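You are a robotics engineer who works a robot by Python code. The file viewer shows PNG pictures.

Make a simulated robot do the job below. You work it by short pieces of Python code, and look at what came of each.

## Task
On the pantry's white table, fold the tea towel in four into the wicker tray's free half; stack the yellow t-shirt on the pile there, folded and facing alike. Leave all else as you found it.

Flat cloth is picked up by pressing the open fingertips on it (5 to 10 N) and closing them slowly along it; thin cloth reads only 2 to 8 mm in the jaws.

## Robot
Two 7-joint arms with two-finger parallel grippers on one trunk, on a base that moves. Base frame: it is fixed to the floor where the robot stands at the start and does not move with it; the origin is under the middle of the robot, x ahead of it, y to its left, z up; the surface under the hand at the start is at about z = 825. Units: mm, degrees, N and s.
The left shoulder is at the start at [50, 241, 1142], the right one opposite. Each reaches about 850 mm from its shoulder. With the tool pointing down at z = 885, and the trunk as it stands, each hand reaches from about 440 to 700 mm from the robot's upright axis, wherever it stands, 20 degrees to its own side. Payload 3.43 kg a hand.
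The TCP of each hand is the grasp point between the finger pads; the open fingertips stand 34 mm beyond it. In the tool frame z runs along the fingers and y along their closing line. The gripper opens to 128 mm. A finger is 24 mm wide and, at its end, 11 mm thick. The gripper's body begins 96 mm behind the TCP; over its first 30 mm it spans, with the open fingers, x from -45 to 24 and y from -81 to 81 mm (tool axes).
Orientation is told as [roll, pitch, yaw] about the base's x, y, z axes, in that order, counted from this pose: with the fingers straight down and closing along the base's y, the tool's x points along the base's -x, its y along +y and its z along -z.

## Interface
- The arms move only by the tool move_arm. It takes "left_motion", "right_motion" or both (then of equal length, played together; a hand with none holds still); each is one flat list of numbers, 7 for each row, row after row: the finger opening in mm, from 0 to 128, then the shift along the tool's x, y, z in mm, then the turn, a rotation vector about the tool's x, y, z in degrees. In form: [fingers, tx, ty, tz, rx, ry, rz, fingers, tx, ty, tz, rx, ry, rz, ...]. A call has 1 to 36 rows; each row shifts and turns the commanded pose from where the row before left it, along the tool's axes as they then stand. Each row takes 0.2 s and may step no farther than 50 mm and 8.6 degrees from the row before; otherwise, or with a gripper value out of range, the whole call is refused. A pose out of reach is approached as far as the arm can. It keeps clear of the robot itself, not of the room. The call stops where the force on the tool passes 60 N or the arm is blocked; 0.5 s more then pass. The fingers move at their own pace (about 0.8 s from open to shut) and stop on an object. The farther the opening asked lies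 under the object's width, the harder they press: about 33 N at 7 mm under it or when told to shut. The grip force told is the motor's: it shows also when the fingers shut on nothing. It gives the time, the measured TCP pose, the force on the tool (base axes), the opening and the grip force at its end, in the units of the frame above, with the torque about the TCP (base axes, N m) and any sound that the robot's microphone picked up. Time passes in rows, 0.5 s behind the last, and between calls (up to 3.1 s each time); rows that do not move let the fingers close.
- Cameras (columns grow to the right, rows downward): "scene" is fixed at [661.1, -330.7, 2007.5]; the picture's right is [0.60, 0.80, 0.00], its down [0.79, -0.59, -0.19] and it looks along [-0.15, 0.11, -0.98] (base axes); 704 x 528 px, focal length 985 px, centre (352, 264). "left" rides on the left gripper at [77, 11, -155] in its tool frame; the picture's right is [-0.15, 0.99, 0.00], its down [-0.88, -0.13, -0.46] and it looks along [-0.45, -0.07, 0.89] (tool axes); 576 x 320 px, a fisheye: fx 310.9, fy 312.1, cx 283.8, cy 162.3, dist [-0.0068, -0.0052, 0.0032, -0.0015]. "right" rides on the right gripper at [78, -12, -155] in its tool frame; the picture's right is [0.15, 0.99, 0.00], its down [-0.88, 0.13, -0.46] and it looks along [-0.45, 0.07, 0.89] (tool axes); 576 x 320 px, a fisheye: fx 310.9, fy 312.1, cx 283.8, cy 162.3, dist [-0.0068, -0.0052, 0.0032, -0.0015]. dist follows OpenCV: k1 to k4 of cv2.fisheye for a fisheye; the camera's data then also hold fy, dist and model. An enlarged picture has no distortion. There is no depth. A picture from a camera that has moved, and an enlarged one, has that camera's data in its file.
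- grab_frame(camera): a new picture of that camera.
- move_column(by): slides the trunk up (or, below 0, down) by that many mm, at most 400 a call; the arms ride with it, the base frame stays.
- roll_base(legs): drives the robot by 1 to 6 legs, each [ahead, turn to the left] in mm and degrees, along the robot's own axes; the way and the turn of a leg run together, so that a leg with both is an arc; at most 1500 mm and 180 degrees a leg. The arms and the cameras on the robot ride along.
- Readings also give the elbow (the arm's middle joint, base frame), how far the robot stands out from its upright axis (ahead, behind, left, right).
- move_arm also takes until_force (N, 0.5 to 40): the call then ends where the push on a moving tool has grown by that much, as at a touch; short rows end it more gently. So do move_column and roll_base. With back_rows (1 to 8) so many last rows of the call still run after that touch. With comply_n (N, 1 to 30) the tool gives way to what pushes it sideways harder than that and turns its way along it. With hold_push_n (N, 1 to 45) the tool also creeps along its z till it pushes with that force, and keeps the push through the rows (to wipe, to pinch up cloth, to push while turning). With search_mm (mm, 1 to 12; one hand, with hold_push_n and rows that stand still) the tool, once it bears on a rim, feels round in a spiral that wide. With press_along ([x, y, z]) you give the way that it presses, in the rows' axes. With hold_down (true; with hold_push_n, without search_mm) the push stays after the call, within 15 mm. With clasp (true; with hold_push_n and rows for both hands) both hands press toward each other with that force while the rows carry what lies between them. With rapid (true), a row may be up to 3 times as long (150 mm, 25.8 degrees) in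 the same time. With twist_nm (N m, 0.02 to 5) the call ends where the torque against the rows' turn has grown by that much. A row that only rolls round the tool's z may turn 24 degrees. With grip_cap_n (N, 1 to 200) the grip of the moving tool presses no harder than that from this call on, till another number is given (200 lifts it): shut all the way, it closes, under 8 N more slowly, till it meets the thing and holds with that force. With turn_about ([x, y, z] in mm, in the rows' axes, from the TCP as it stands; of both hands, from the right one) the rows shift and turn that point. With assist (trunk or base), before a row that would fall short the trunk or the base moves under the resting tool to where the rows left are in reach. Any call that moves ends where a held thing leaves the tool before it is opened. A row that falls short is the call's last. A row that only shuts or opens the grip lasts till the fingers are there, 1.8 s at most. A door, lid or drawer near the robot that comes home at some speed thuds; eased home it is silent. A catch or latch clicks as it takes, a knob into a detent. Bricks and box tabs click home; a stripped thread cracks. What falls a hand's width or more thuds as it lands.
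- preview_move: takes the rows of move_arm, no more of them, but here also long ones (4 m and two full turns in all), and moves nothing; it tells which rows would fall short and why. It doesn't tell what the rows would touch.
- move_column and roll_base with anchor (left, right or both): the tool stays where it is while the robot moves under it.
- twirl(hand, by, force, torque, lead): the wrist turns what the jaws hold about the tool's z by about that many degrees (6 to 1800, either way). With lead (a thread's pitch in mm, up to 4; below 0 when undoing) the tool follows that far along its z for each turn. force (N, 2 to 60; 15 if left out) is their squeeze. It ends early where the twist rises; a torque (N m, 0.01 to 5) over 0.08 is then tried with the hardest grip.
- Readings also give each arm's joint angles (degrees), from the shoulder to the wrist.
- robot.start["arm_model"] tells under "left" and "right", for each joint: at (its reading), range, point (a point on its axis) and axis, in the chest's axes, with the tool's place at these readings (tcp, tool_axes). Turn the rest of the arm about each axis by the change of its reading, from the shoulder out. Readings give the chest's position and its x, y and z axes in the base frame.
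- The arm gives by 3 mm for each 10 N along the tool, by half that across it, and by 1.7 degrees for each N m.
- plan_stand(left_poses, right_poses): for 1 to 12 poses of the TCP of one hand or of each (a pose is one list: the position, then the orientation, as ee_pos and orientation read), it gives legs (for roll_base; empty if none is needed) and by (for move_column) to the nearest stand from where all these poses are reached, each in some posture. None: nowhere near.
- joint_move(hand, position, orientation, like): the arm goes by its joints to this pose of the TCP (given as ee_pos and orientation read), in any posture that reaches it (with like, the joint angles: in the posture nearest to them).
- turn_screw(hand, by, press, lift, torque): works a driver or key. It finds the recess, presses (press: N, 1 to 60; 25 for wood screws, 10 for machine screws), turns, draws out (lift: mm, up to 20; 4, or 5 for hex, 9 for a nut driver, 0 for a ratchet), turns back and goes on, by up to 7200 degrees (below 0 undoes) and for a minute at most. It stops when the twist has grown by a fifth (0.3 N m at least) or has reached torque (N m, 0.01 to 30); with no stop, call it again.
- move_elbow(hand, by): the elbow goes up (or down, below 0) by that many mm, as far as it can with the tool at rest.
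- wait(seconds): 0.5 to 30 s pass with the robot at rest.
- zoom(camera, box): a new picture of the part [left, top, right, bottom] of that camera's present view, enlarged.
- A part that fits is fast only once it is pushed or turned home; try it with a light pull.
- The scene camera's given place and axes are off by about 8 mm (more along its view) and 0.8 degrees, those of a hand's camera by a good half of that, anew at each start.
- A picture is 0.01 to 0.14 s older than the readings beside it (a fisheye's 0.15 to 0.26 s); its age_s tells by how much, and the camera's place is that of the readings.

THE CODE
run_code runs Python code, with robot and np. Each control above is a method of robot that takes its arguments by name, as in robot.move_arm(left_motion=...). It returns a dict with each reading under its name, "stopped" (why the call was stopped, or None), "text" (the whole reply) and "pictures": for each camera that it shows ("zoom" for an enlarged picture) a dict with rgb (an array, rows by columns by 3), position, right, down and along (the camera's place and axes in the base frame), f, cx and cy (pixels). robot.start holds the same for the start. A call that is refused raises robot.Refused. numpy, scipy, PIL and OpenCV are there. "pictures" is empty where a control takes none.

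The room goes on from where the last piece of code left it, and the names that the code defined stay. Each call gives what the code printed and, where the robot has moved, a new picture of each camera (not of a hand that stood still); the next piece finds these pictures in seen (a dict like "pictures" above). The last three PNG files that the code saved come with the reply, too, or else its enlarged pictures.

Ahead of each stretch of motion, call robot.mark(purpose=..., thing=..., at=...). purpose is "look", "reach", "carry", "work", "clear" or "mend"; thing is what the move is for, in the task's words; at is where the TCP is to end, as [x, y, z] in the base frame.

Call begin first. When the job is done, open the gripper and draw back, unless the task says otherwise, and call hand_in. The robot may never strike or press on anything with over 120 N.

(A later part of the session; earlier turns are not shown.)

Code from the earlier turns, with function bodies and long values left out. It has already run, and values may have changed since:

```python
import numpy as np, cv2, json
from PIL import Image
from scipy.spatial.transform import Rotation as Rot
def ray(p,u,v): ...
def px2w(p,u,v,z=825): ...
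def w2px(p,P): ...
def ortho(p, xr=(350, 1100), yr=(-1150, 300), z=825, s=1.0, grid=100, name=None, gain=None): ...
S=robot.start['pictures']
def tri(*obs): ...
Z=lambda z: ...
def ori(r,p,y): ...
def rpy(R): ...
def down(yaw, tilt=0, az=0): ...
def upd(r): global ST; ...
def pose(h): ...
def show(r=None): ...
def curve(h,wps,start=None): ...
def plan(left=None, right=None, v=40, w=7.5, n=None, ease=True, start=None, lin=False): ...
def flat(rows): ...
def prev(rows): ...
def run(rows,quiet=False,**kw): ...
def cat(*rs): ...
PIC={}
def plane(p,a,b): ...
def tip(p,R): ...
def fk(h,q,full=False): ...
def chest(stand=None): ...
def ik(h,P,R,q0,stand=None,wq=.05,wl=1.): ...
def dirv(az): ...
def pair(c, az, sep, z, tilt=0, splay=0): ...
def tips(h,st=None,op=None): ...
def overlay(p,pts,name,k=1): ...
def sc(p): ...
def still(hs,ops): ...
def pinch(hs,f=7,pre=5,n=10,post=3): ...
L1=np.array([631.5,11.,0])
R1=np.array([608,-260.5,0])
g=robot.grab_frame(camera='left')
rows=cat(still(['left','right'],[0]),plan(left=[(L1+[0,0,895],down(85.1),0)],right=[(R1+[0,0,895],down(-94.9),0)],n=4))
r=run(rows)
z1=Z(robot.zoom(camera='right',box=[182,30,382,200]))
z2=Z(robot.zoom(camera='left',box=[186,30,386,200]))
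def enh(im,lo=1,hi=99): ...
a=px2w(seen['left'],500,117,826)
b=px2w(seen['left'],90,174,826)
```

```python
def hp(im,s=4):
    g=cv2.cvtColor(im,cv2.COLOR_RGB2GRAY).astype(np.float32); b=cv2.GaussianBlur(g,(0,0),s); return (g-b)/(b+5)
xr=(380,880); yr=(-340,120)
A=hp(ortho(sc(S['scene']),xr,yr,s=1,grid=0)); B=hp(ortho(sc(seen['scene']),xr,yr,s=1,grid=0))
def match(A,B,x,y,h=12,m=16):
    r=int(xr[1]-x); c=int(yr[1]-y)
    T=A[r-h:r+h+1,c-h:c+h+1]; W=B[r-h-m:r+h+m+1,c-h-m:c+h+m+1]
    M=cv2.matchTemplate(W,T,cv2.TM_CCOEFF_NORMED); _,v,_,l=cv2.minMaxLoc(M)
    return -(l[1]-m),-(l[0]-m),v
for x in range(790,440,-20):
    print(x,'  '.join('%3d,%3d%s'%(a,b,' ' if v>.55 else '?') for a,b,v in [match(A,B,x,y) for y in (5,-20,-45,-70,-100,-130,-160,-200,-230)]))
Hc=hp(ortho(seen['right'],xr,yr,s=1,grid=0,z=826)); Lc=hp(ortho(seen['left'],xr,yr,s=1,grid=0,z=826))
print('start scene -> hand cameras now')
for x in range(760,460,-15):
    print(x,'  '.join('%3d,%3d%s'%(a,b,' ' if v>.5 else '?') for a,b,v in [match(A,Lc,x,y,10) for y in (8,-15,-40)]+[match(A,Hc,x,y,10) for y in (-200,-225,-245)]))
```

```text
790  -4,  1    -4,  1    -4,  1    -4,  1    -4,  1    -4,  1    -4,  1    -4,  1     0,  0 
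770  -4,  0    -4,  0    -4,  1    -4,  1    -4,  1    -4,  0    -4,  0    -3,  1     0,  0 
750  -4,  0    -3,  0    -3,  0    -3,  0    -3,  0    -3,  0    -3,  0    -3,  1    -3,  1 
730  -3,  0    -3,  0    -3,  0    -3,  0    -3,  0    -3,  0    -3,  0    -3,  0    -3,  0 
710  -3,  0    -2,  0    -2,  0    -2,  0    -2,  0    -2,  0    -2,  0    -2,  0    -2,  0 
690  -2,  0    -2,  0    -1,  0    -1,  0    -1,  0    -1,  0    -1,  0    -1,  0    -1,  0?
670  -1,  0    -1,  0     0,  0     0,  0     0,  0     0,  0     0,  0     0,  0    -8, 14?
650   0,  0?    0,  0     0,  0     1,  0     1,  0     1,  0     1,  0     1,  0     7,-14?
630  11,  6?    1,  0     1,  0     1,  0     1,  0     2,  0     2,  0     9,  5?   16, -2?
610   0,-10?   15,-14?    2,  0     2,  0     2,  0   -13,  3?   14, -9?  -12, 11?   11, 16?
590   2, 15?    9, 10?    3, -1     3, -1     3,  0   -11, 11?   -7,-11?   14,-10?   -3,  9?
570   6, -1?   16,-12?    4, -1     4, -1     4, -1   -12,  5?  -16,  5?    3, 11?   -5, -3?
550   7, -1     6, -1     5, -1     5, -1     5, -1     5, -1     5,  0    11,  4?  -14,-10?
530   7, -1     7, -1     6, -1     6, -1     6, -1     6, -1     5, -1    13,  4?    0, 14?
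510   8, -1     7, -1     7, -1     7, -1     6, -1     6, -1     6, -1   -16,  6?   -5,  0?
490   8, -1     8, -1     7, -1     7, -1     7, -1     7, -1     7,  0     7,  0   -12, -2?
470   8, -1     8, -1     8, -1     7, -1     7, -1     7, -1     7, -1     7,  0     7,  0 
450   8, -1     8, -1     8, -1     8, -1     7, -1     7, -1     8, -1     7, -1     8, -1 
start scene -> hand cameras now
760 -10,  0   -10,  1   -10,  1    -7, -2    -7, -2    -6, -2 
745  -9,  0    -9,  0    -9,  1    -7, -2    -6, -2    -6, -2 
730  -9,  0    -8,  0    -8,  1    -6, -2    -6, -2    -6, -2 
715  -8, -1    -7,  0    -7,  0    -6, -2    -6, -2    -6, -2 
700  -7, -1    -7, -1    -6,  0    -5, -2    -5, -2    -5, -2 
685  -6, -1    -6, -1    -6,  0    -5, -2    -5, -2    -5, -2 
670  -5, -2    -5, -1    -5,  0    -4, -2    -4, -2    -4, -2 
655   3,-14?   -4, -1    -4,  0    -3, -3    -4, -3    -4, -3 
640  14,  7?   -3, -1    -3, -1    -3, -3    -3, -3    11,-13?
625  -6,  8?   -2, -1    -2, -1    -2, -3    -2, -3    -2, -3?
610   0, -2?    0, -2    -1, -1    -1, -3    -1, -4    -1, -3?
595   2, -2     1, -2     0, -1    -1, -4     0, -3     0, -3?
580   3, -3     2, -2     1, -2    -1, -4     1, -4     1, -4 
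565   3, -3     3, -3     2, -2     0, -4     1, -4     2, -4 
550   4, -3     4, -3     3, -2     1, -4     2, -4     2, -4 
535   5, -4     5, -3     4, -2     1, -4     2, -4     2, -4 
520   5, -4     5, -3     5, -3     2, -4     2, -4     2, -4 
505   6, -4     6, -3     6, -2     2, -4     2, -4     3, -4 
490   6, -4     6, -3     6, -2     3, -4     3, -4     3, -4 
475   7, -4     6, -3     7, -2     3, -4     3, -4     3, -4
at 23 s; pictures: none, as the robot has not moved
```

```python
robot.mark(purpose='mend',thing='tea towel',at=[631,8,860])
L1=np.array([631.5,9.,0]); R1=np.array([608.5,-255,0])
rows=plan(left=[(L1+[0,0,864],down(85.1),100)],right=[(R1+[0,0,864],down(-94.9),100)],n=5)
for h in rows: rows[h][:,0]=100
run(rows)
r=run(still(['left','right'],[100]*5+[90,80,70,60,50,40]),hold_push_n=9)
z1=robot.zoom(camera='right',box=[182,40,382,200]); z2=robot.zoom(camera='left',box=[186,40,386,200])
```

```text
stopped: None
left [631.5, 9.0, 863.9] [-0.2, -0.2, 85.0] F [-0.8, -0.5, 0.5] open 99.8 gf 0.0 q [86.5, 29.6, -92.2, 82.4, -92.8, 85.8, -28.0] elb [495.0, 276.0, 1123.0]
right [609.5, -255.2, 864.6] [-0.3, -0.1, -94.7] F [0.2, 0.0, 1.4] open 100.2 gf 0.0 q [86.6, 17.6, -92.1, 64.5, -91.5, 86.1, -52.3] elb [349.0, -401.0, 1123.0]
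t 24.1 base [87.6, -10.1, -14.4] chest [84.9, -10.1, 1141.1] out [640.0, 280.0, 440.0, 380.0]
stopped: None
left [631.3, 8.5, 860.3] [-0.2, 0.3, 84.9] F [-0.7, 1.4, 8.9] open 39.4 gf 2.7 q [85.9, 29.6, -92.1, 82.1, -93.0, 85.1, -28.4] elb [495.0, 276.0, 1120.0]
right [608.8, -255.0, 860.5] [0.1, -0.1, -94.9] F [0.5, -0.3, 9.7] open 40.6 gf 0.0 q [86.2, 17.7, -92.2, 64.8, -92.0, 85.4, -51.9] elb [348.0, -402.0, 1120.0]
t 29.9 base [87.6, -10.1, -14.4] chest [83.5, -9.9, 1141.2] out [640.0, 280.0, 440.0, 380.0]
at 30 s; pictures: scene, right, left, 053_zoom.png, 054_zoom.png
```

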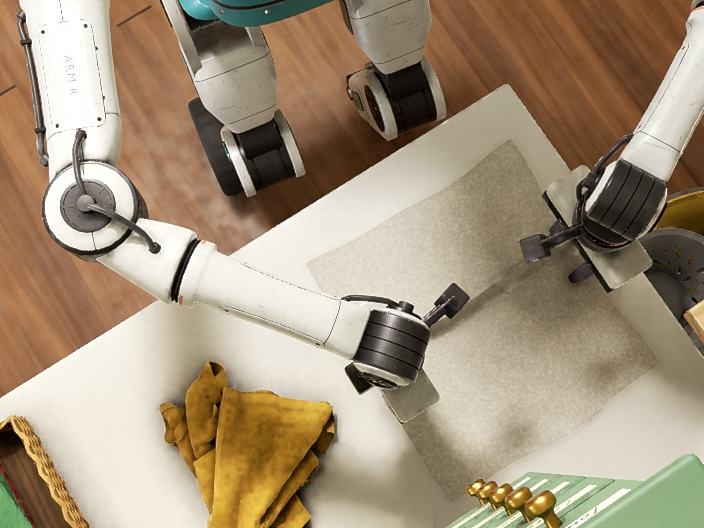

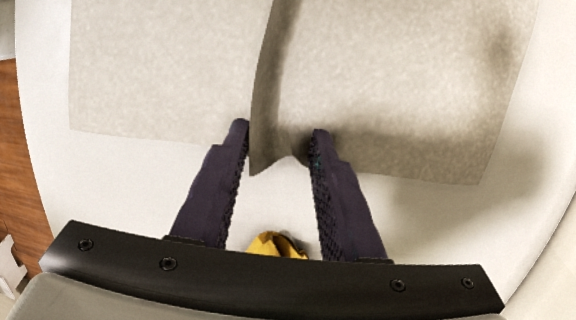

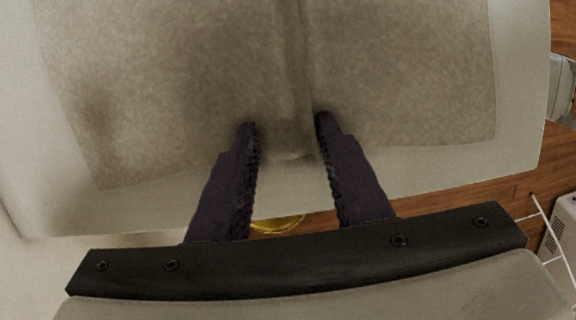

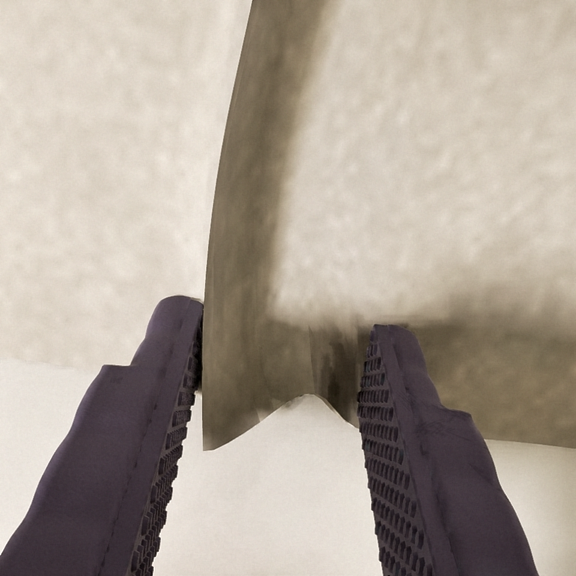

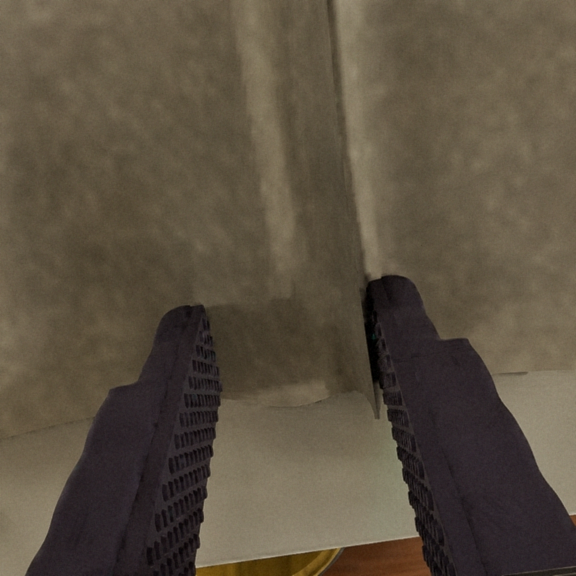

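```python
robot.mark(purpose='work',thing='tea towel',at=[628,9,920])
r=run(still(['left','right'],[30,20,10,0,0]),hold_push_n=8)
PIC['p1r']=Z(robot.zoom(camera='right',box=[202,60,362,200])); PIC['p1l']=Z(robot.zoom(camera='left',box=[206,60,366,200]))
r=run(plan(left=[(L1+[0,0,925],down(85.1),0)],right=[(R1+[0,0,925],down(-94.9),0)],v=20))
```

```text
stopped: None
left [632.1, 7.2, 860.4] [0.0, 0.6, 85.1] F [-0.3, -1.6, 7.7] open 2.7 gf 33.4 q [85.8, 29.5, -91.9, 81.7, -92.7, 85.0, -28.6] elb [495.0, 276.0, 1120.0]
right [609.3, -253.4, 860.6] [0.2, 0.2, -94.7] F [0.4, 1.6, 7.9] open 3.9 gf 13.1 q [86.1, 17.6, -92.1, 64.8, -91.9, 85.3, -52.0] elb [349.0, -402.0, 1120.0]
t 36.7 base [87.6, -10.1, -14.4] chest [83.7, -9.9, 1141.2] out [640.0, 280.0, 440.0, 380.0]
stopped: None
left [630.5, 8.6, 919.5] [0.2, 0.3, 85.0] F [-0.7, -3.3, -1.2] open 2.7 gf 32.9 q [91.2, 30.0, -89.1, 82.8, -88.9, 91.4, -28.1] elb [495.0, 278.0, 1147.0]
right [608.2, -254.3, 920.9] [-0.3, 0.2, -95.0] F [0.9, 3.1, 0.5] open 3.5 gf 32.7 q [91.6, 18.1, -89.7, 65.5, -88.6, 91.5, -51.5] elb [348.0, -404.0, 1149.0]
t 38.3 base [87.6, -10.1, -14.4] chest [84.9, -10.1, 1141.1] out [640.0, 280.0, 440.0, 380.0]
at 38 s; pictures: scene, right, left, 057_zoom.png, 058_zoom.png
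```

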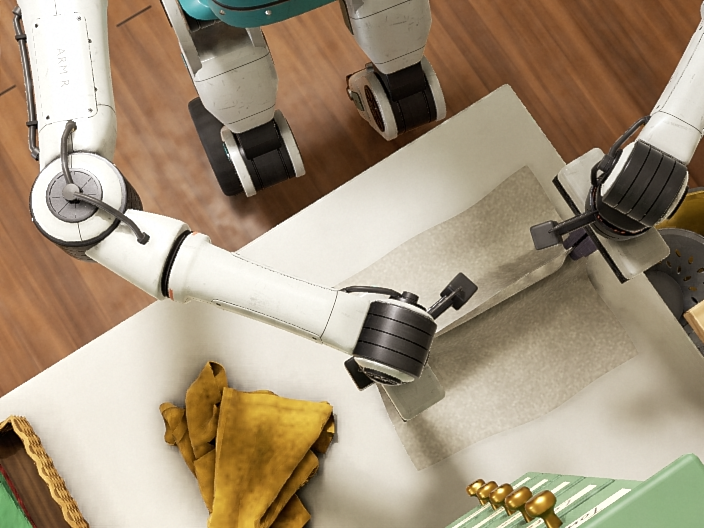

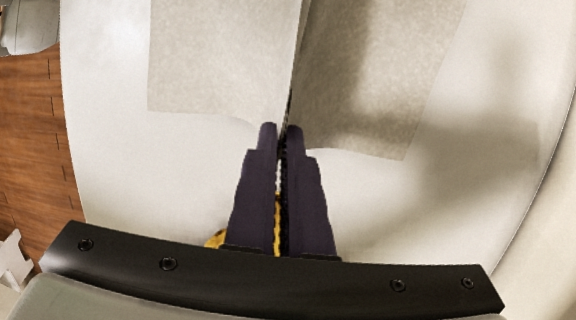

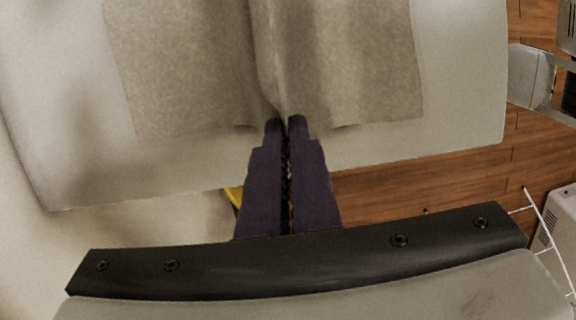

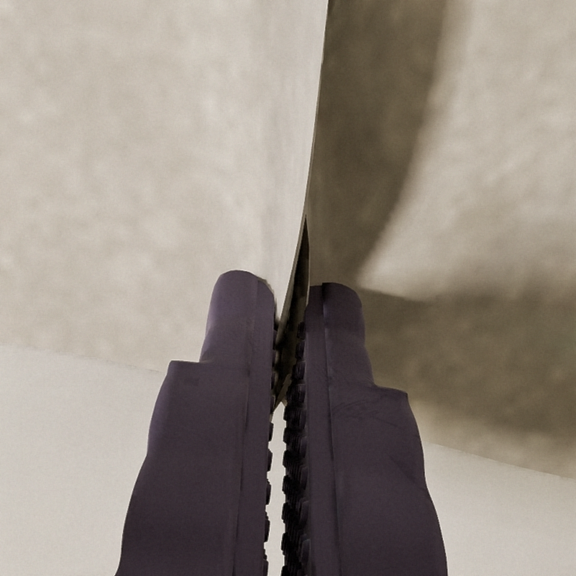

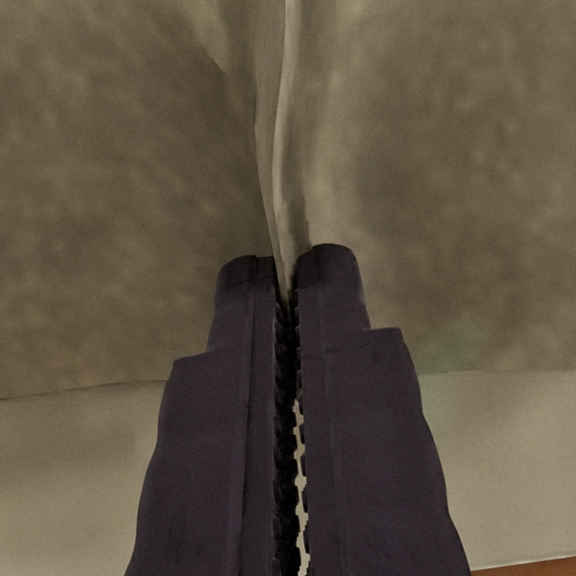

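```python
a=px2w(seen['right'],148,110,826); b=px2w(seen['right'],402,160,826); print('R',a,b,(a+b)/2)
a=px2w(seen['left'],423,120,826); b=px2w(seen['left'],134,141,826); print('L',a,b,(a+b)/2)
n1,d1=plane(sc(S['scene']),(685,318),(704,300))
for uv in [(510,298),(570,290)]:
    d=ray(PIC['look1'],*uv); o=PIC['look1']['position']; t=(d1-n1@o)/(n1@d); print('shelf',(o+t*d).round())
for zz in (1100,1200,1300): print(px2w(sc(S['scene']),685,318,zz).round())
WR=Rot.from_euler('z',-3.5,degrees=True)
def boxd(P,org,lo,hi):
    q=WR.inv().apply(np.asarray(P)-org); return np.linalg.norm(np.maximum(0,np.maximum(np.array(lo)-q,q-np.array(hi))),axis=-1)
def room(P):
    o=np.array([765,-228,0.])
    return np.minimum.reduce([boxd(P,o,[0,-750,1125],[200,5,1520]),boxd(P,o,[-30,-720,1135],[200,-25,1480]),boxd(P,np.array([735,-45,0.]),[0,0,1100],[230,700,1400])])
HP=np.array([[0,0,30,10],[0,0,-10,16],[0,0,-60,20]]+[[0,y,-110,26] for y in (-60,-30,0,30,60)]+[[0,y,-140,26] for y in (-42,0,42)]+[[-28,0,-110,22],[78,0,-160,24],[0,0,-185,45],[0,0,-236,66]],float)
def clear(rows,start=None):
    out={}
    for h,rr in rows.items():
        p,R=(start or {}).get(h) or pose(h); m=[]; zl=[]
        for x in rr:
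            p=p+R.apply(x[1:4]); R=R*Rot.from_rotvec(np.radians(x[4:7]))
            P=p+R.apply(HP[:,:3]); m.append((room(P)-HP[:,3]).min()); zl.append((P[3:,2]-HP[3:,3]).min())
        out[h]=(round(min(m)),int(np.argmin(m)),'body low',round(min(zl)))
    print('CLEAR',out); return out
def W(seq,op=None): return dict(left=[(*s['left'],op) for s in seq],right=[(*s['right'],op) for s in seq])
seq=[pair((625,-112),3,260,965,10),pair((645,-85),20,260,1025,28),pair((660,-66),30,260,1018,38)]
rowsA=plan(**W(seq),v=25,w=6); clear(rowsA); prev(rowsA)
seq2=[pair((645,-75),30,260,990,38),pair((575,-115),30,260,905,38),pair((505,-155),30,260,840,38)]
rowsB=plan(**W(seq2),v=22,start=seq[-1]); clear(rowsB,seq[-1]); prev(cat(rowsA,rowsB))
```

```text
R [ 486.40470922 -258.82423481  826.        ] [ 722.64902179 -294.46236847  826.        ] [ 604.52686551 -276.64330164  826.        ]
L [509.64410302  43.93014067 826.        ] [774.85255717   1.4180698  826.        ] [642.2483301   22.67410524 826.        ]
shelf [ 731.   61. 1192.]
shelf [ 714.  242. 1201.]
[ 750.  -21. 1100.]
[ 741.  -56. 1200.]
[ 731.  -92. 1300.]
CLEAR {'left': (44, 1, 'body low', 1013), 'right': (42, 11, 'body low', 1014)}
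PREVIEW 12 every row is in reach
CLEAR {'left': (157, 0, 'body low', 891), 'right': (43, 0, 'body low', 891)}
PREVIEW 26 every row is in reach
at 38 s; pictures: scene
```

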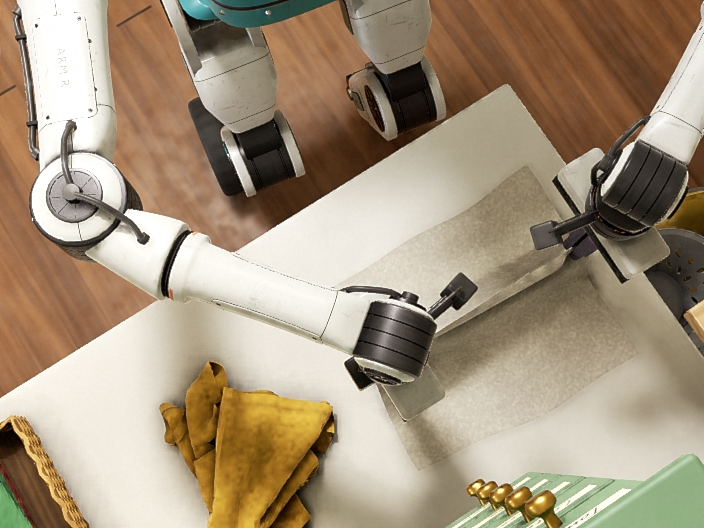

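```python
robot.mark(purpose='work',thing='tea towel',at=[575,35,1045])
r=run(rowsA)
```

```text
stopped: None
left [576.7, 36.6, 1045.0] [-38.6, -0.1, 120.0] F [-3.2, -2.4, -3.2] open 2.7 gf 32.8 q [122.0, 24.0, -107.3, 113.3, -94.9, 99.9, 36.7] elb [461.0, 256.0, 1291.0]
right [707.9, -189.6, 1044.5] [37.6, -0.4, -60.2] F [0.4, 0.5, 2.2] open 3.5 gf 32.8 q [93.7, 21.7, -79.1, 72.7, -95.7, 65.5, -82.2] elb [337.0, -421.0, 1165.0]
t 41.2 base [87.6, -10.1, -14.4] chest [84.9, -9.9, 1142.2] out [680.0, 280.0, 410.0, 410.0]
at 42 s; pictures: scene, right, left
```

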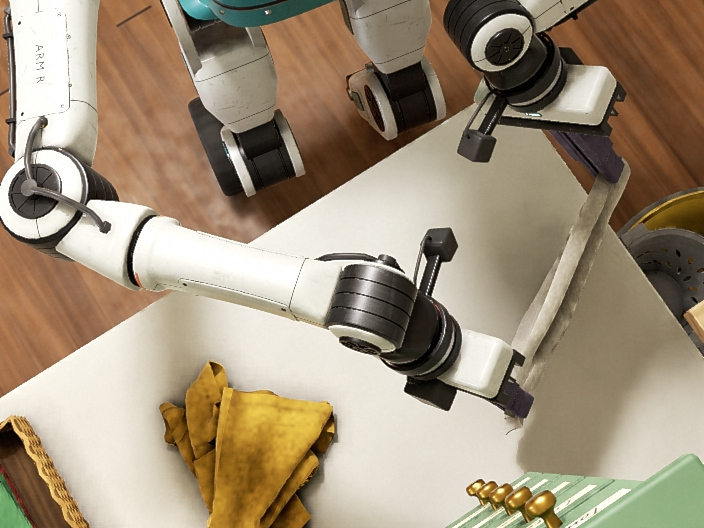

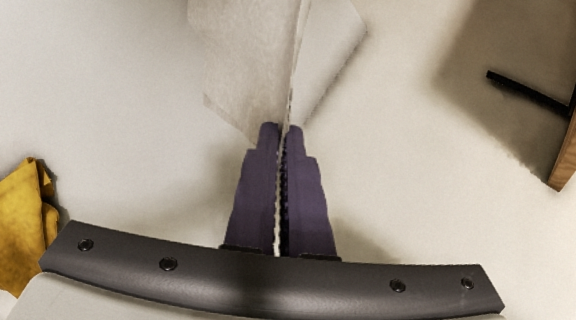

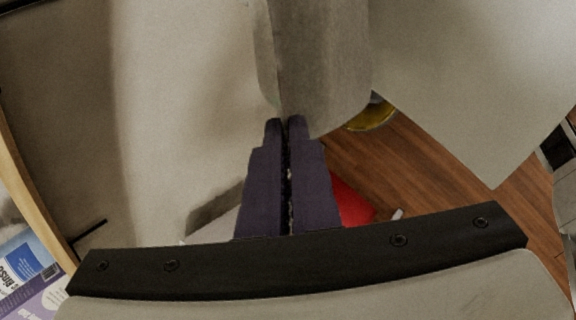

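```python
seq2=[pair((648,-73),30,260,992,38),pair((578,-113),30,260,905,38),pair((508,-154),30,260,842,38)]
robot.mark(purpose='work',thing='tea towel',at=[425,-52,869])
rowsB=plan(**W(seq2),v=20); r=run(rowsB)
ortho(sc(seen['scene']),xr=(350,850),yr=(-400,120),s=1.4,grid=50,name='a.png',gain=(100,1.8))
```

```text
stopped: None
left [424.5, -51.6, 868.6] [-38.0, -0.3, 119.8] F [-2.2, -2.9, -4.4] open 2.7 gf 33.2 q [101.1, -7.7, -113.8, 114.5, -99.8, 99.4, 75.2] elb [469.0, 81.0, 1193.0]
right [554.4, -277.3, 867.8] [38.1, 0.2, -60.0] F [0.0, 0.1, 2.4] open 3.5 gf 33.0 q [73.0, 55.3, -85.8, 111.5, -112.7, 47.5, -73.2] elb [195.0, -537.0, 1087.0]
t 46.1 base [87.6, -10.1, -14.4] chest [84.9, -10.2, 1141.9] out [550.0, 280.0, 300.0, 550.0]
at 46 s; pictures: scene, right, left, a.png
```

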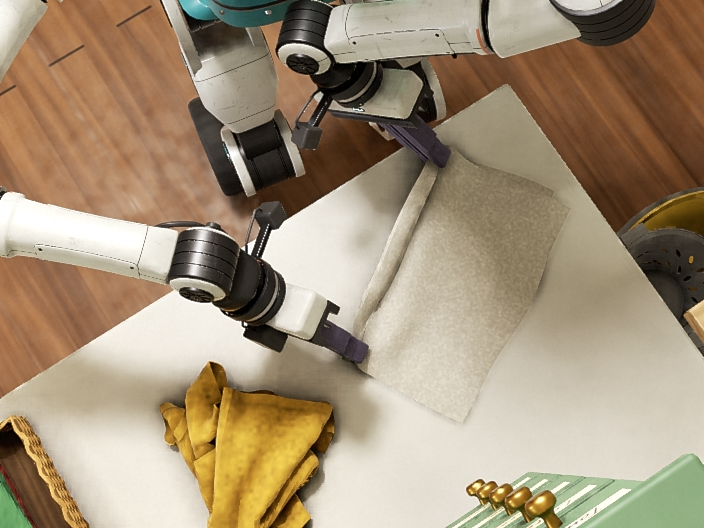

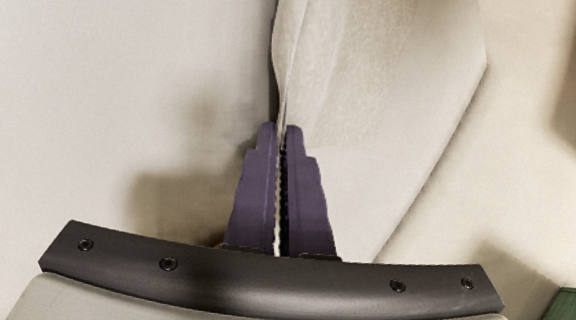

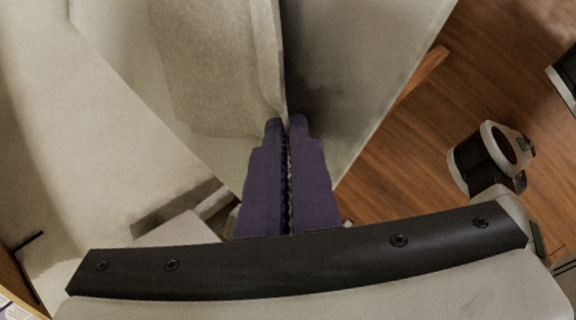

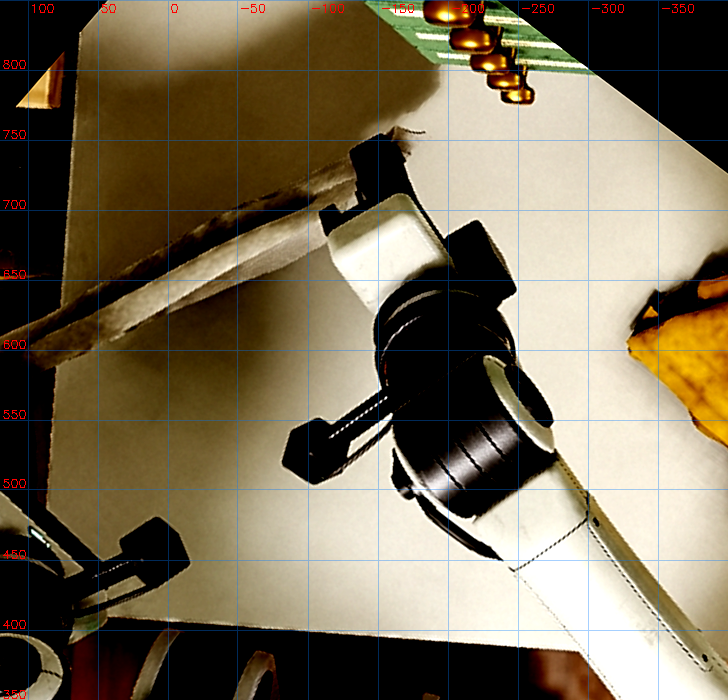

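```python
def top(xr,yr,z=826,s=1.6,name='a.png',grid=50,gain=None):
    P=np.array([[x,y,z] for x in xr for y in yr],float); uv=w2px(sc(S['scene']),P)
    l,t=np.maximum(uv.min(0),0); r_,b=np.minimum(uv.max(0),[704,528])
    zp=sc(Z(robot.zoom(camera='scene',box=[int(l),int(t),int(r_),int(b)])))
    ortho(zp,xr,yr,z=z,s=s,grid=grid,name=name,gain=gain); return zp
zp=top((380,780),(-340,100),s=1.8,gain=(90,1.6))
z=Z(robot.zoom(camera='scene',box=[330,130,600,430])); Image.fromarray(enh(z['rgb'])).save('b.png')
```

```text
at 46 s; pictures: a.png, b.png
```

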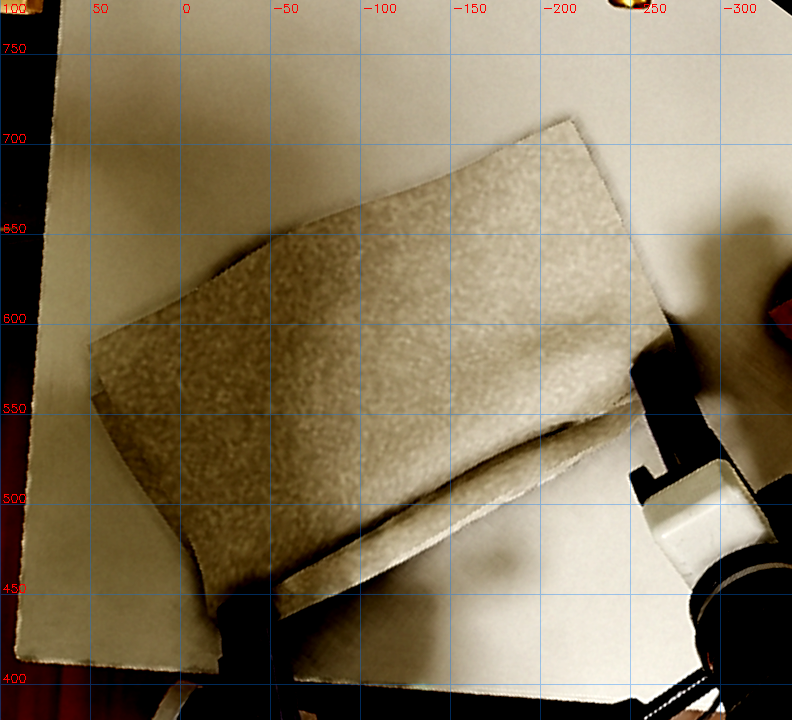

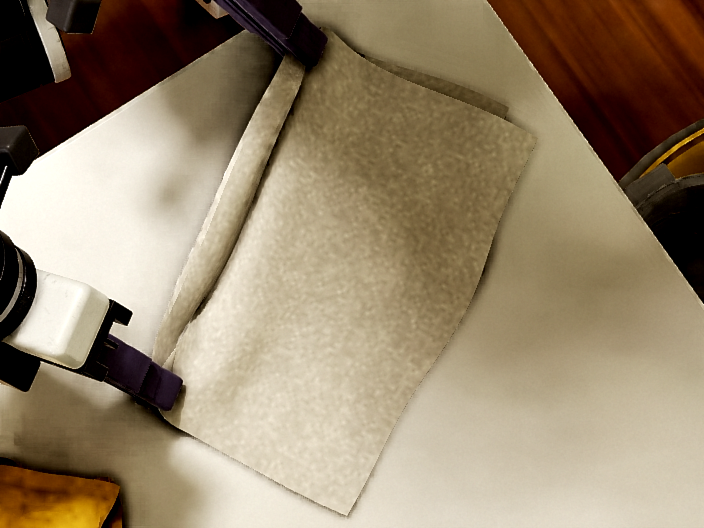

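```python
robot.mark(purpose='clear',thing='tea towel',at=[420,-55,950])
s1=pair((508,-154),30,260,843,38); s2=pair((478,-171),30,262,868,36); s3=pair((470,-176),25,270,935,20)
rows=cat(still(['left','right'],[24]),plan(left=[(*s2['left'],24),(*s3['left'],60)],right=[(*s2['right'],24),(*s3['right'],60)],v=22))
for h in rows: rows[h][:4,0]=24
p=prev(rows)
if 'every row' in p['text']: run(rows)
zp=top((380,780),(-340,100),s=1.8,gain=(90,1.6))
```

```text
PREVIEW 8 every row is in reach
stopped: None
left [402.1, -59.5, 966.9] [-20.1, 0.0, 115.4] F [-4.2, -0.9, -2.3] open 60.5 gf 0.0 q [108.4, 7.4, -94.1, 120.3, -84.8, 97.0, 60.6] elb [482.0, 160.0, 1238.0]
right [516.4, -303.7, 967.0] [20.0, 0.0, -64.7] F [-0.5, -0.1, 0.4] open 60.5 gf 0.1 q [91.5, 52.3, -83.0, 110.5, -92.9, 78.4, -70.6] elb [217.0, -532.0, 1149.0]
t 53.0 base [87.6, -10.1, -14.4] chest [84.7, -10.2, 1141.3] out [540.0, 280.0, 320.0, 540.0]
at 53 s; pictures: scene, right, left, a.png
```

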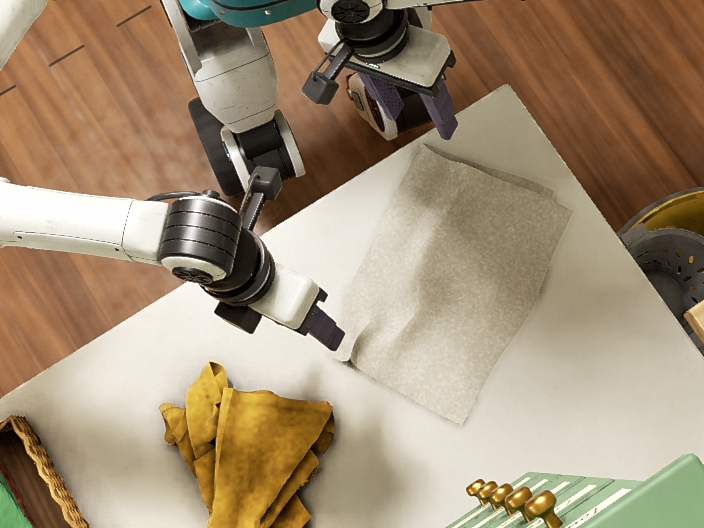

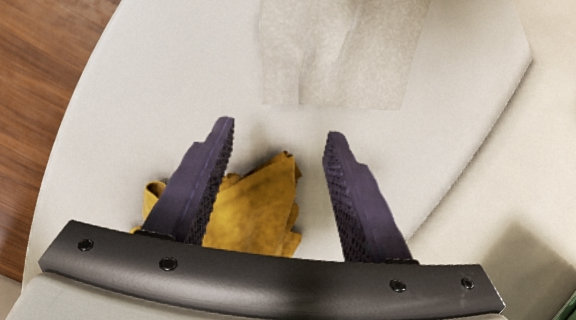

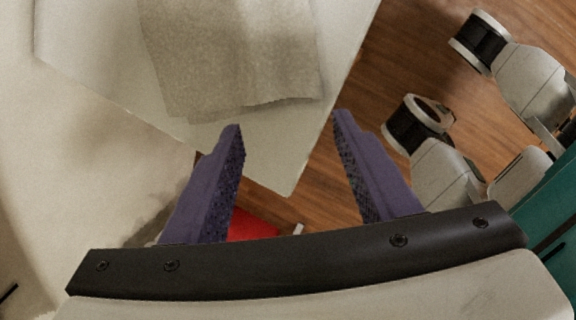

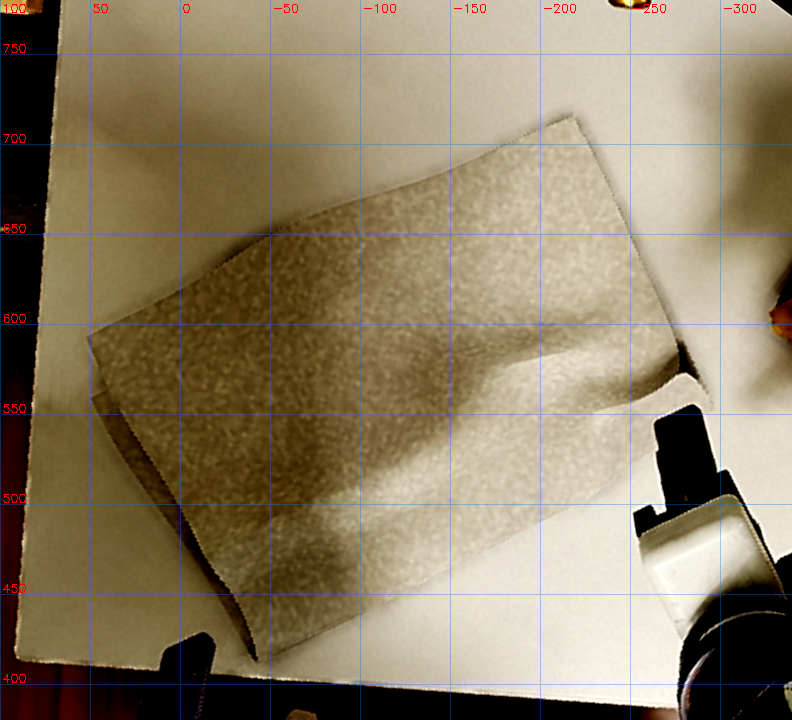

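```python
PIC['r3']=seen['right']
ortho(seen['right'],xr=(-900,1100),yr=(-1900,300),z=0,s=.4,grid=200,name='a.png')
ortho(PIC['r2'],xr=(-900,1100),yr=(-1900,300),z=0,s=.4,grid=200,name='b.png')
seqT=[pair((730,-790),-4,160,1030,55,8),pair((835,-797),-4,160,950,65,8),pair((712,-790),-4,160,848,38,8),pair((670,-790),-4,160,930,30,8)]
for st in [(150,-500,-30),(170,-420,-40),(170,-480,-45),(150,-560,-25)]:
    print(st)
    for h,q in (('left',[90,20,-85,90,-90,80,-30]),('right',[85,30,-80,85,-95,80,-50])):
        for s_ in seqT:
            q,e,el,wr=ik(h,*s_[h],q,st); print(' ',h,q,e,el,wr,round(float(room(el))))
```

```text
(150, -500, -30)
  left [ 100.   23.  -93.  106. -136.   96.   12.] 0.1 [ 615. -372. 1191.] [ 520. -657. 1183.] 111
  left [  96.   21. -112.   91. -153.   77.   20.] 0.1 [ 617. -380. 1164.] [ 602. -663. 1063.] 108
  left [  90.   22. -106.   98. -132.   78.   19.] 0.0 [ 618. -378. 1139.] [ 556. -661. 1059.] 108
  left [  98.   23.  -96.  101. -114.   86.   14.] 0.0 [ 617. -372. 1180.] [ 545. -663. 1162.] 109
  right [  85.   33.  -75.   90. -116.   51.  -59.] 0.0 [  230. -1001.  1121.] [ 503. -892. 1183.] 465
  right [  75.   18.  -78.   62. -123.   26.  -67.] 0.1 [ 288. -945. 1069.] [ 585. -897. 1063.] 408
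  right [  76.   27.  -83.   77. -111.   50.  -65.] 0.0 [ 251. -979. 1075.] [ 540. -896. 1059.] 445
  right [  86.   30.  -80.   83. -101.   67.  -65.] 0.0 [ 245. -992. 1124.] [ 528. -898. 1162.] 449
(170, -420, -40)
  left [ 103.   21.  -98.  100. -132.   99.   18.] 0.1 [ 643. -384. 1208.] [ 520. -657. 1183.] 82
  left [  97.   21. -114.   88. -148.   82.   24.] 0.0 [ 649. -386. 1170.] [ 601. -663. 1063.] 76
  left [  91.   21. -106.   94. -129.   81.   25.] 0.0 [ 650. -388. 1141.] [ 556. -661. 1059.] 75
  left [  98.   22.  -97.   97. -114.   88.   20.] 0.0 [ 649. -382. 1182.] [ 545. -663. 1162.] 76
  right [  84.   23.  -72.   71. -101.   48.  -84.] 0.1 [ 210. -904. 1119.] [ 503. -892. 1183.] 483
  right [  75.    0.  -62.   32.  -90.   30. -121.] 0.3 [ 295. -818. 1068.] [ 585. -897. 1063.] 409
  right [  75.   15.  -76.   56. -100.   52.  -92.] 0.1 [ 240. -873. 1065.] [ 540. -896. 1059.] 460
  right [ 85.  19. -75.  62. -96.  68. -86.] 0.0 [ 231. -891. 1118.] [ 528. -898. 1162.] 463
(170, -480, -45)
  left [ 106.   37. -100.  118. -131.  103.   23.] 0.1 [ 673. -400. 1211.] [ 520. -657. 1184.] 51
  left [ 101.   38. -119.  106. -152.   87.   28.] 0.1 [ 679. -398. 1182.] [ 602. -663. 1063.] 45
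  left [  95.   37. -112.  112. -131.   83.   32.] 0.0 [ 680. -405. 1156.] [ 556. -661. 1059.] 44
  left [ 104.   38. -102.  115. -112.   89.   26.] 0.0 [ 677. -396. 1198.] [ 545. -663. 1162.] 48
  right [  86.   14.  -75.   73. -106.   47.  -74.] 0.1 [ 212. -940. 1125.] [ 503. -892. 1183.] 479
  right [  75.   -8.  -70.   35.  -96.   27. -109.] 0.3 [ 288. -852. 1071.] [ 585. -897. 1063.] 413
  right [  76.    6.  -82.   58. -103.   50.  -83.] 0.1 [ 240. -909. 1072.] [ 540. -896. 1059.] 457
  right [ 86.   9. -79.  64. -96.  67. -79.] 0.0 [ 231. -926. 1125.] [ 528. -898. 1162.] 461
(150, -560, -25)
  left [  98.   27.  -91.  113. -137.   95.    9.] 0.1 [ 605. -369. 1181.] [ 520. -657. 1183.] 121
  left [  95.   25. -111.   97. -156.   75.   18.] 0.1 [ 607. -378. 1160.] [ 602. -663. 1063.] 119
  left [  90.   26. -106.  105. -134.   77.   18.] 0.0 [ 608. -376. 1138.] [ 556. -661. 1059.] 118
  left [  98.   27.  -96.  108. -115.   84.   12.] 0.0 [ 605. -369. 1181.] [ 545. -663. 1162.] 121
  right [  84.   35.  -74.  100. -125.   57.  -45.] 0.1 [  262. -1059.  1117.] [ 503. -892. 1183.] 444
  right [  72.   22.  -76.   75. -143.   34.  -47.] 0.0 [  306. -1010.  1057.] [ 585. -897. 1063.] 398
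  right [  72.   30.  -80.   89. -123.   55.  -51.] 0.0 [  275. -1039.  1061.] [ 540. -896. 1059.] 433
  right [  82.   33.  -76.   94. -108.   72.  -53.] 0.0 [  274. -1050.  1109.] [ 528. -898. 1162.] 431
at 53 s; pictures: a.png, b.png
```

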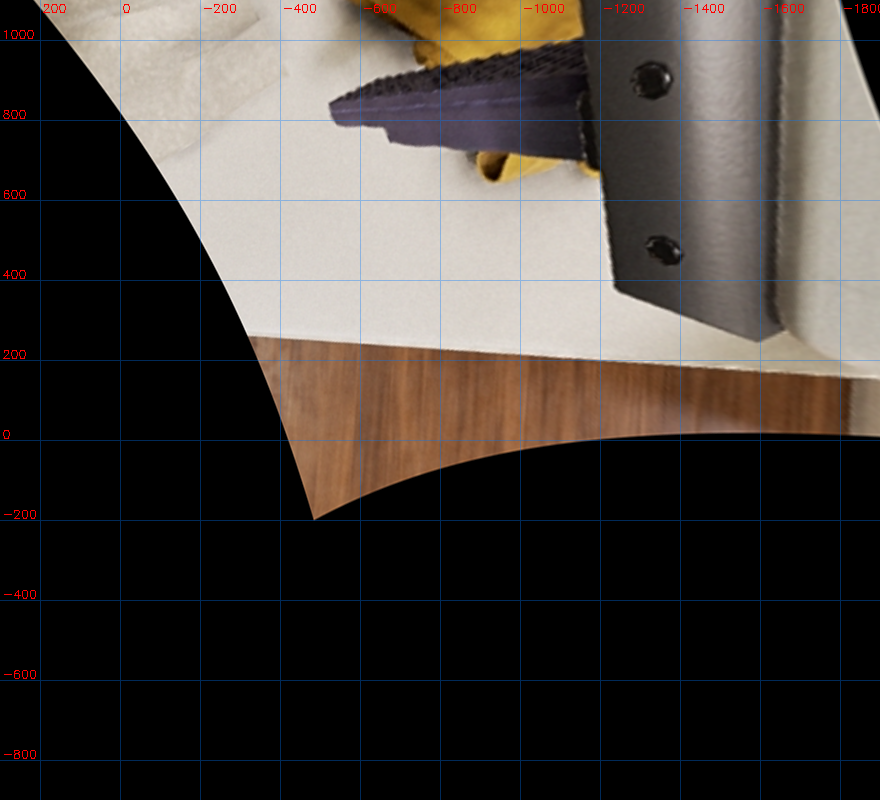

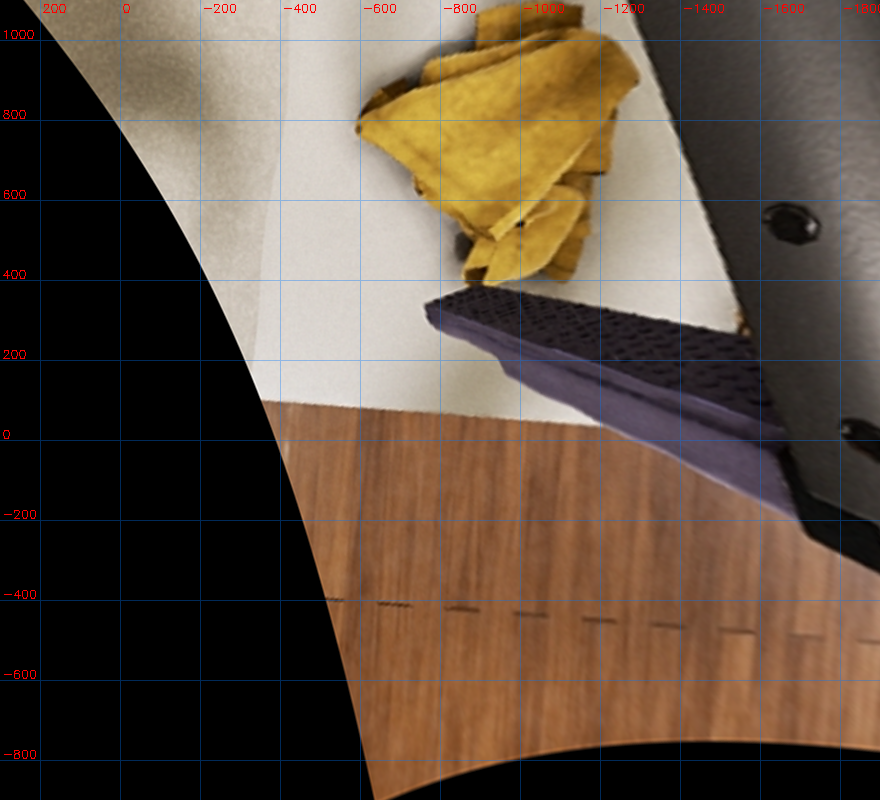

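```python
C2=(565,-127.5); AZ2=-65.0
seq=[pair((520,-150),-15,255,925,8,3),pair((560,-130),-58,185,885,0,8),pair(C2,AZ2,160,845,0,8)]
rows=plan(left=[(*s['left'],o) for s,o in zip(seq,(85,100,100))],right=[(*s['right'],o) for s,o in zip(seq,(85,100,100))],v=35)
clear(rows); p=prev(rows)
robot.mark(purpose='reach',thing='tea towel',at=[641,-92,861])
if 'every row' in p['text']: run(rows)
gl=robot.grab_frame(camera='left')['pictures']['left']; gr=robot.grab_frame(camera='right')['pictures']['right']
a=ortho(gl,xr=(380,780),yr=(-340,100),z=829,s=1.3,grid=50,gain=(40,2.5)); b=ortho(gr,xr=(380,780),yr=(-340,100),z=829,s=1.3,grid=50,gain=(60,1.6))
Image.fromarray(np.hstack([a,b])).save('a.png')
```

```text
CLEAR {'left': (1, 12, 'body low', 962), 'right': (177, 0, 'body low', 962)}
PREVIEW 15 every row is in reach
stopped: None
left [641.6, -91.3, 878.1] [0.1, 8.3, 24.8] F [-0.1, 0.2, 1.8] open 100.6 gf 0.0 q [88.1, 9.5, -92.7, 53.8, -81.5, 87.6, -97.2] elb [499.0, 167.0, 1130.0]
right [489.4, -163.2, 878.3] [0.1, 7.9, -155.1] F [3.0, -0.7, 2.2] open 99.5 gf 0.0 q [86.2, 26.8, -91.0, 107.2, -99.4, 82.5, 42.0] elb [322.0, -444.0, 1122.0]
t 56.7 base [87.6, -10.1, -14.4] chest [84.9, -10.1, 1141.2] out [640.0, 280.0, 340.0, 420.0]
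at 57 s; pictures: scene, right, left, a.png
```

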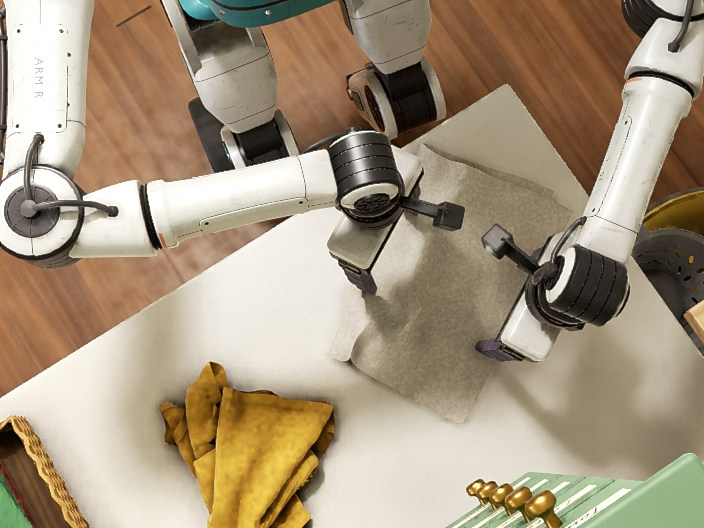

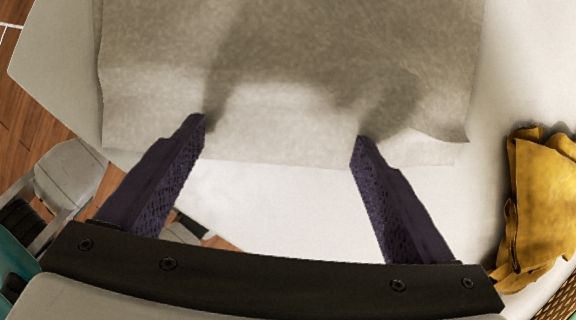

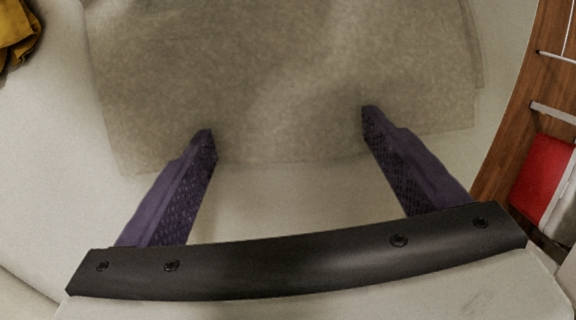

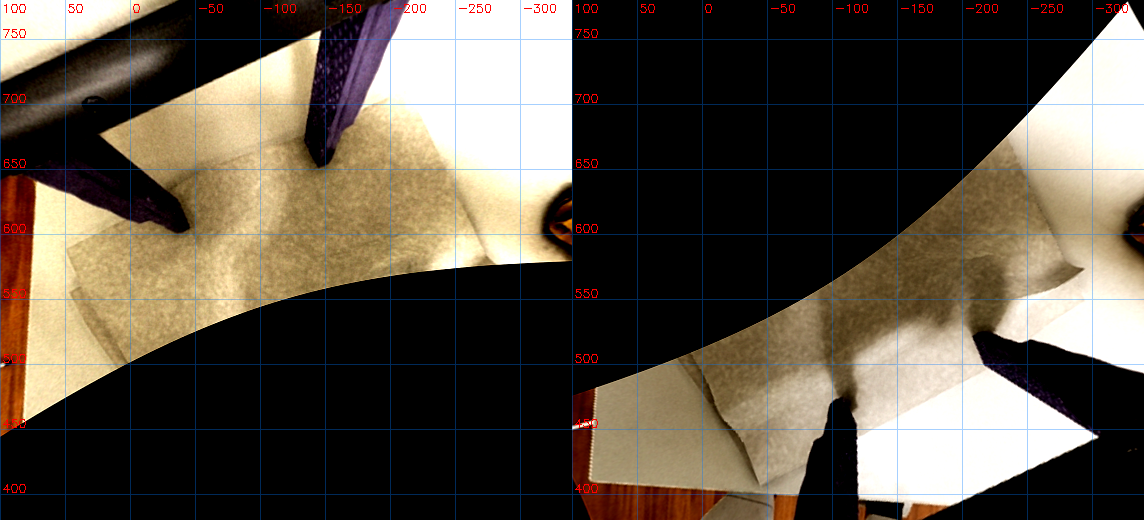

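```python
def room(P):
    o=np.array([765,-228,0.])
    return np.minimum.reduce([boxd(P,o,[0,-750,1125],[200,5,1520]),boxd(P,o,[-30,-720,1135],[200,-25,1480]),boxd(P,np.array([735,-50,0.]),[0,0,1170],[230,700,1400])])
def hand(h,p,az,tilt=0,splay=0):
    return pair(np.array(p[:2])-dirv(az+90)[:2]*0,az,0,p[2],tilt,splay)[h]
u=dirv(AZ2); n_=dirv(AZ2+90)
PL=np.array([565,-127.5,0])-4*u+n_*68; PR=np.array([565,-127.5,0])-4*u-n_*78
PL[2]=835; PR[2]=837
run(plan(left=[(*hand('left',PL,AZ2,0,6),100)],right=[(*hand('right',PR,AZ2,0,13),100)],n=3))
robot.mark(purpose='work',thing='tea towel',at=[626,-96,862])
r=run(still(['left','right'],[100]*5+[90,80,70,60,50,40]),hold_push_n=9)
z1=robot.zoom(camera='right',box=[182,20,382,200]); z2=robot.zoom(camera='left',box=[186,20,386,200])
```

```text
stopped: None
left [628.4, -93.2, 868.8] [-0.1, 5.5, 25.2] F [1.2, 0.3, 1.2] open 100.6 gf 0.1 q [88.0, 11.3, -94.1, 61.3, -84.0, 85.1, -91.2] elb [500.0, 177.0, 1128.9]
right [485.5, -159.6, 870.0] [0.0, 13.4, -155.1] F [0.7, 0.5, 3.4] open 99.5 gf 0.1 q [84.4, 29.7, -91.7, 112.8, -105.7, 78.3, 45.5] elb [311.0, -456.0, 1113.0]
t 57.7 base [87.6, -10.1, -14.4] chest [84.9, -10.2, 1141.2] out [620.0, 280.0, 350.0, 430.0]
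stopped: None
left [627.5, -95.0, 861.7] [-0.3, 5.5, 25.0] F [0.6, -0.3, 8.3] open 39.0 gf 1.1 q [87.2, 11.0, -94.3, 61.0, -84.5, 84.3, -91.4] elb [500.0, 175.0, 1125.0]
right [488.3, -158.1, 862.6] [-0.1, 13.5, -154.9] F [0.8, 0.0, 8.9] open 38.6 gf 1.8 q [83.5, 29.3, -92.1, 111.8, -106.6, 77.4, 44.9] elb [312.0, -454.0, 1109.0]
t 62.7 base [87.6, -10.1, -14.4] chest [83.9, -9.9, 1141.1] out [620.0, 280.0, 350.0, 430.0]
at 63 s; pictures: scene, right, left, 081_zoom.png, 082_zoom.png
```

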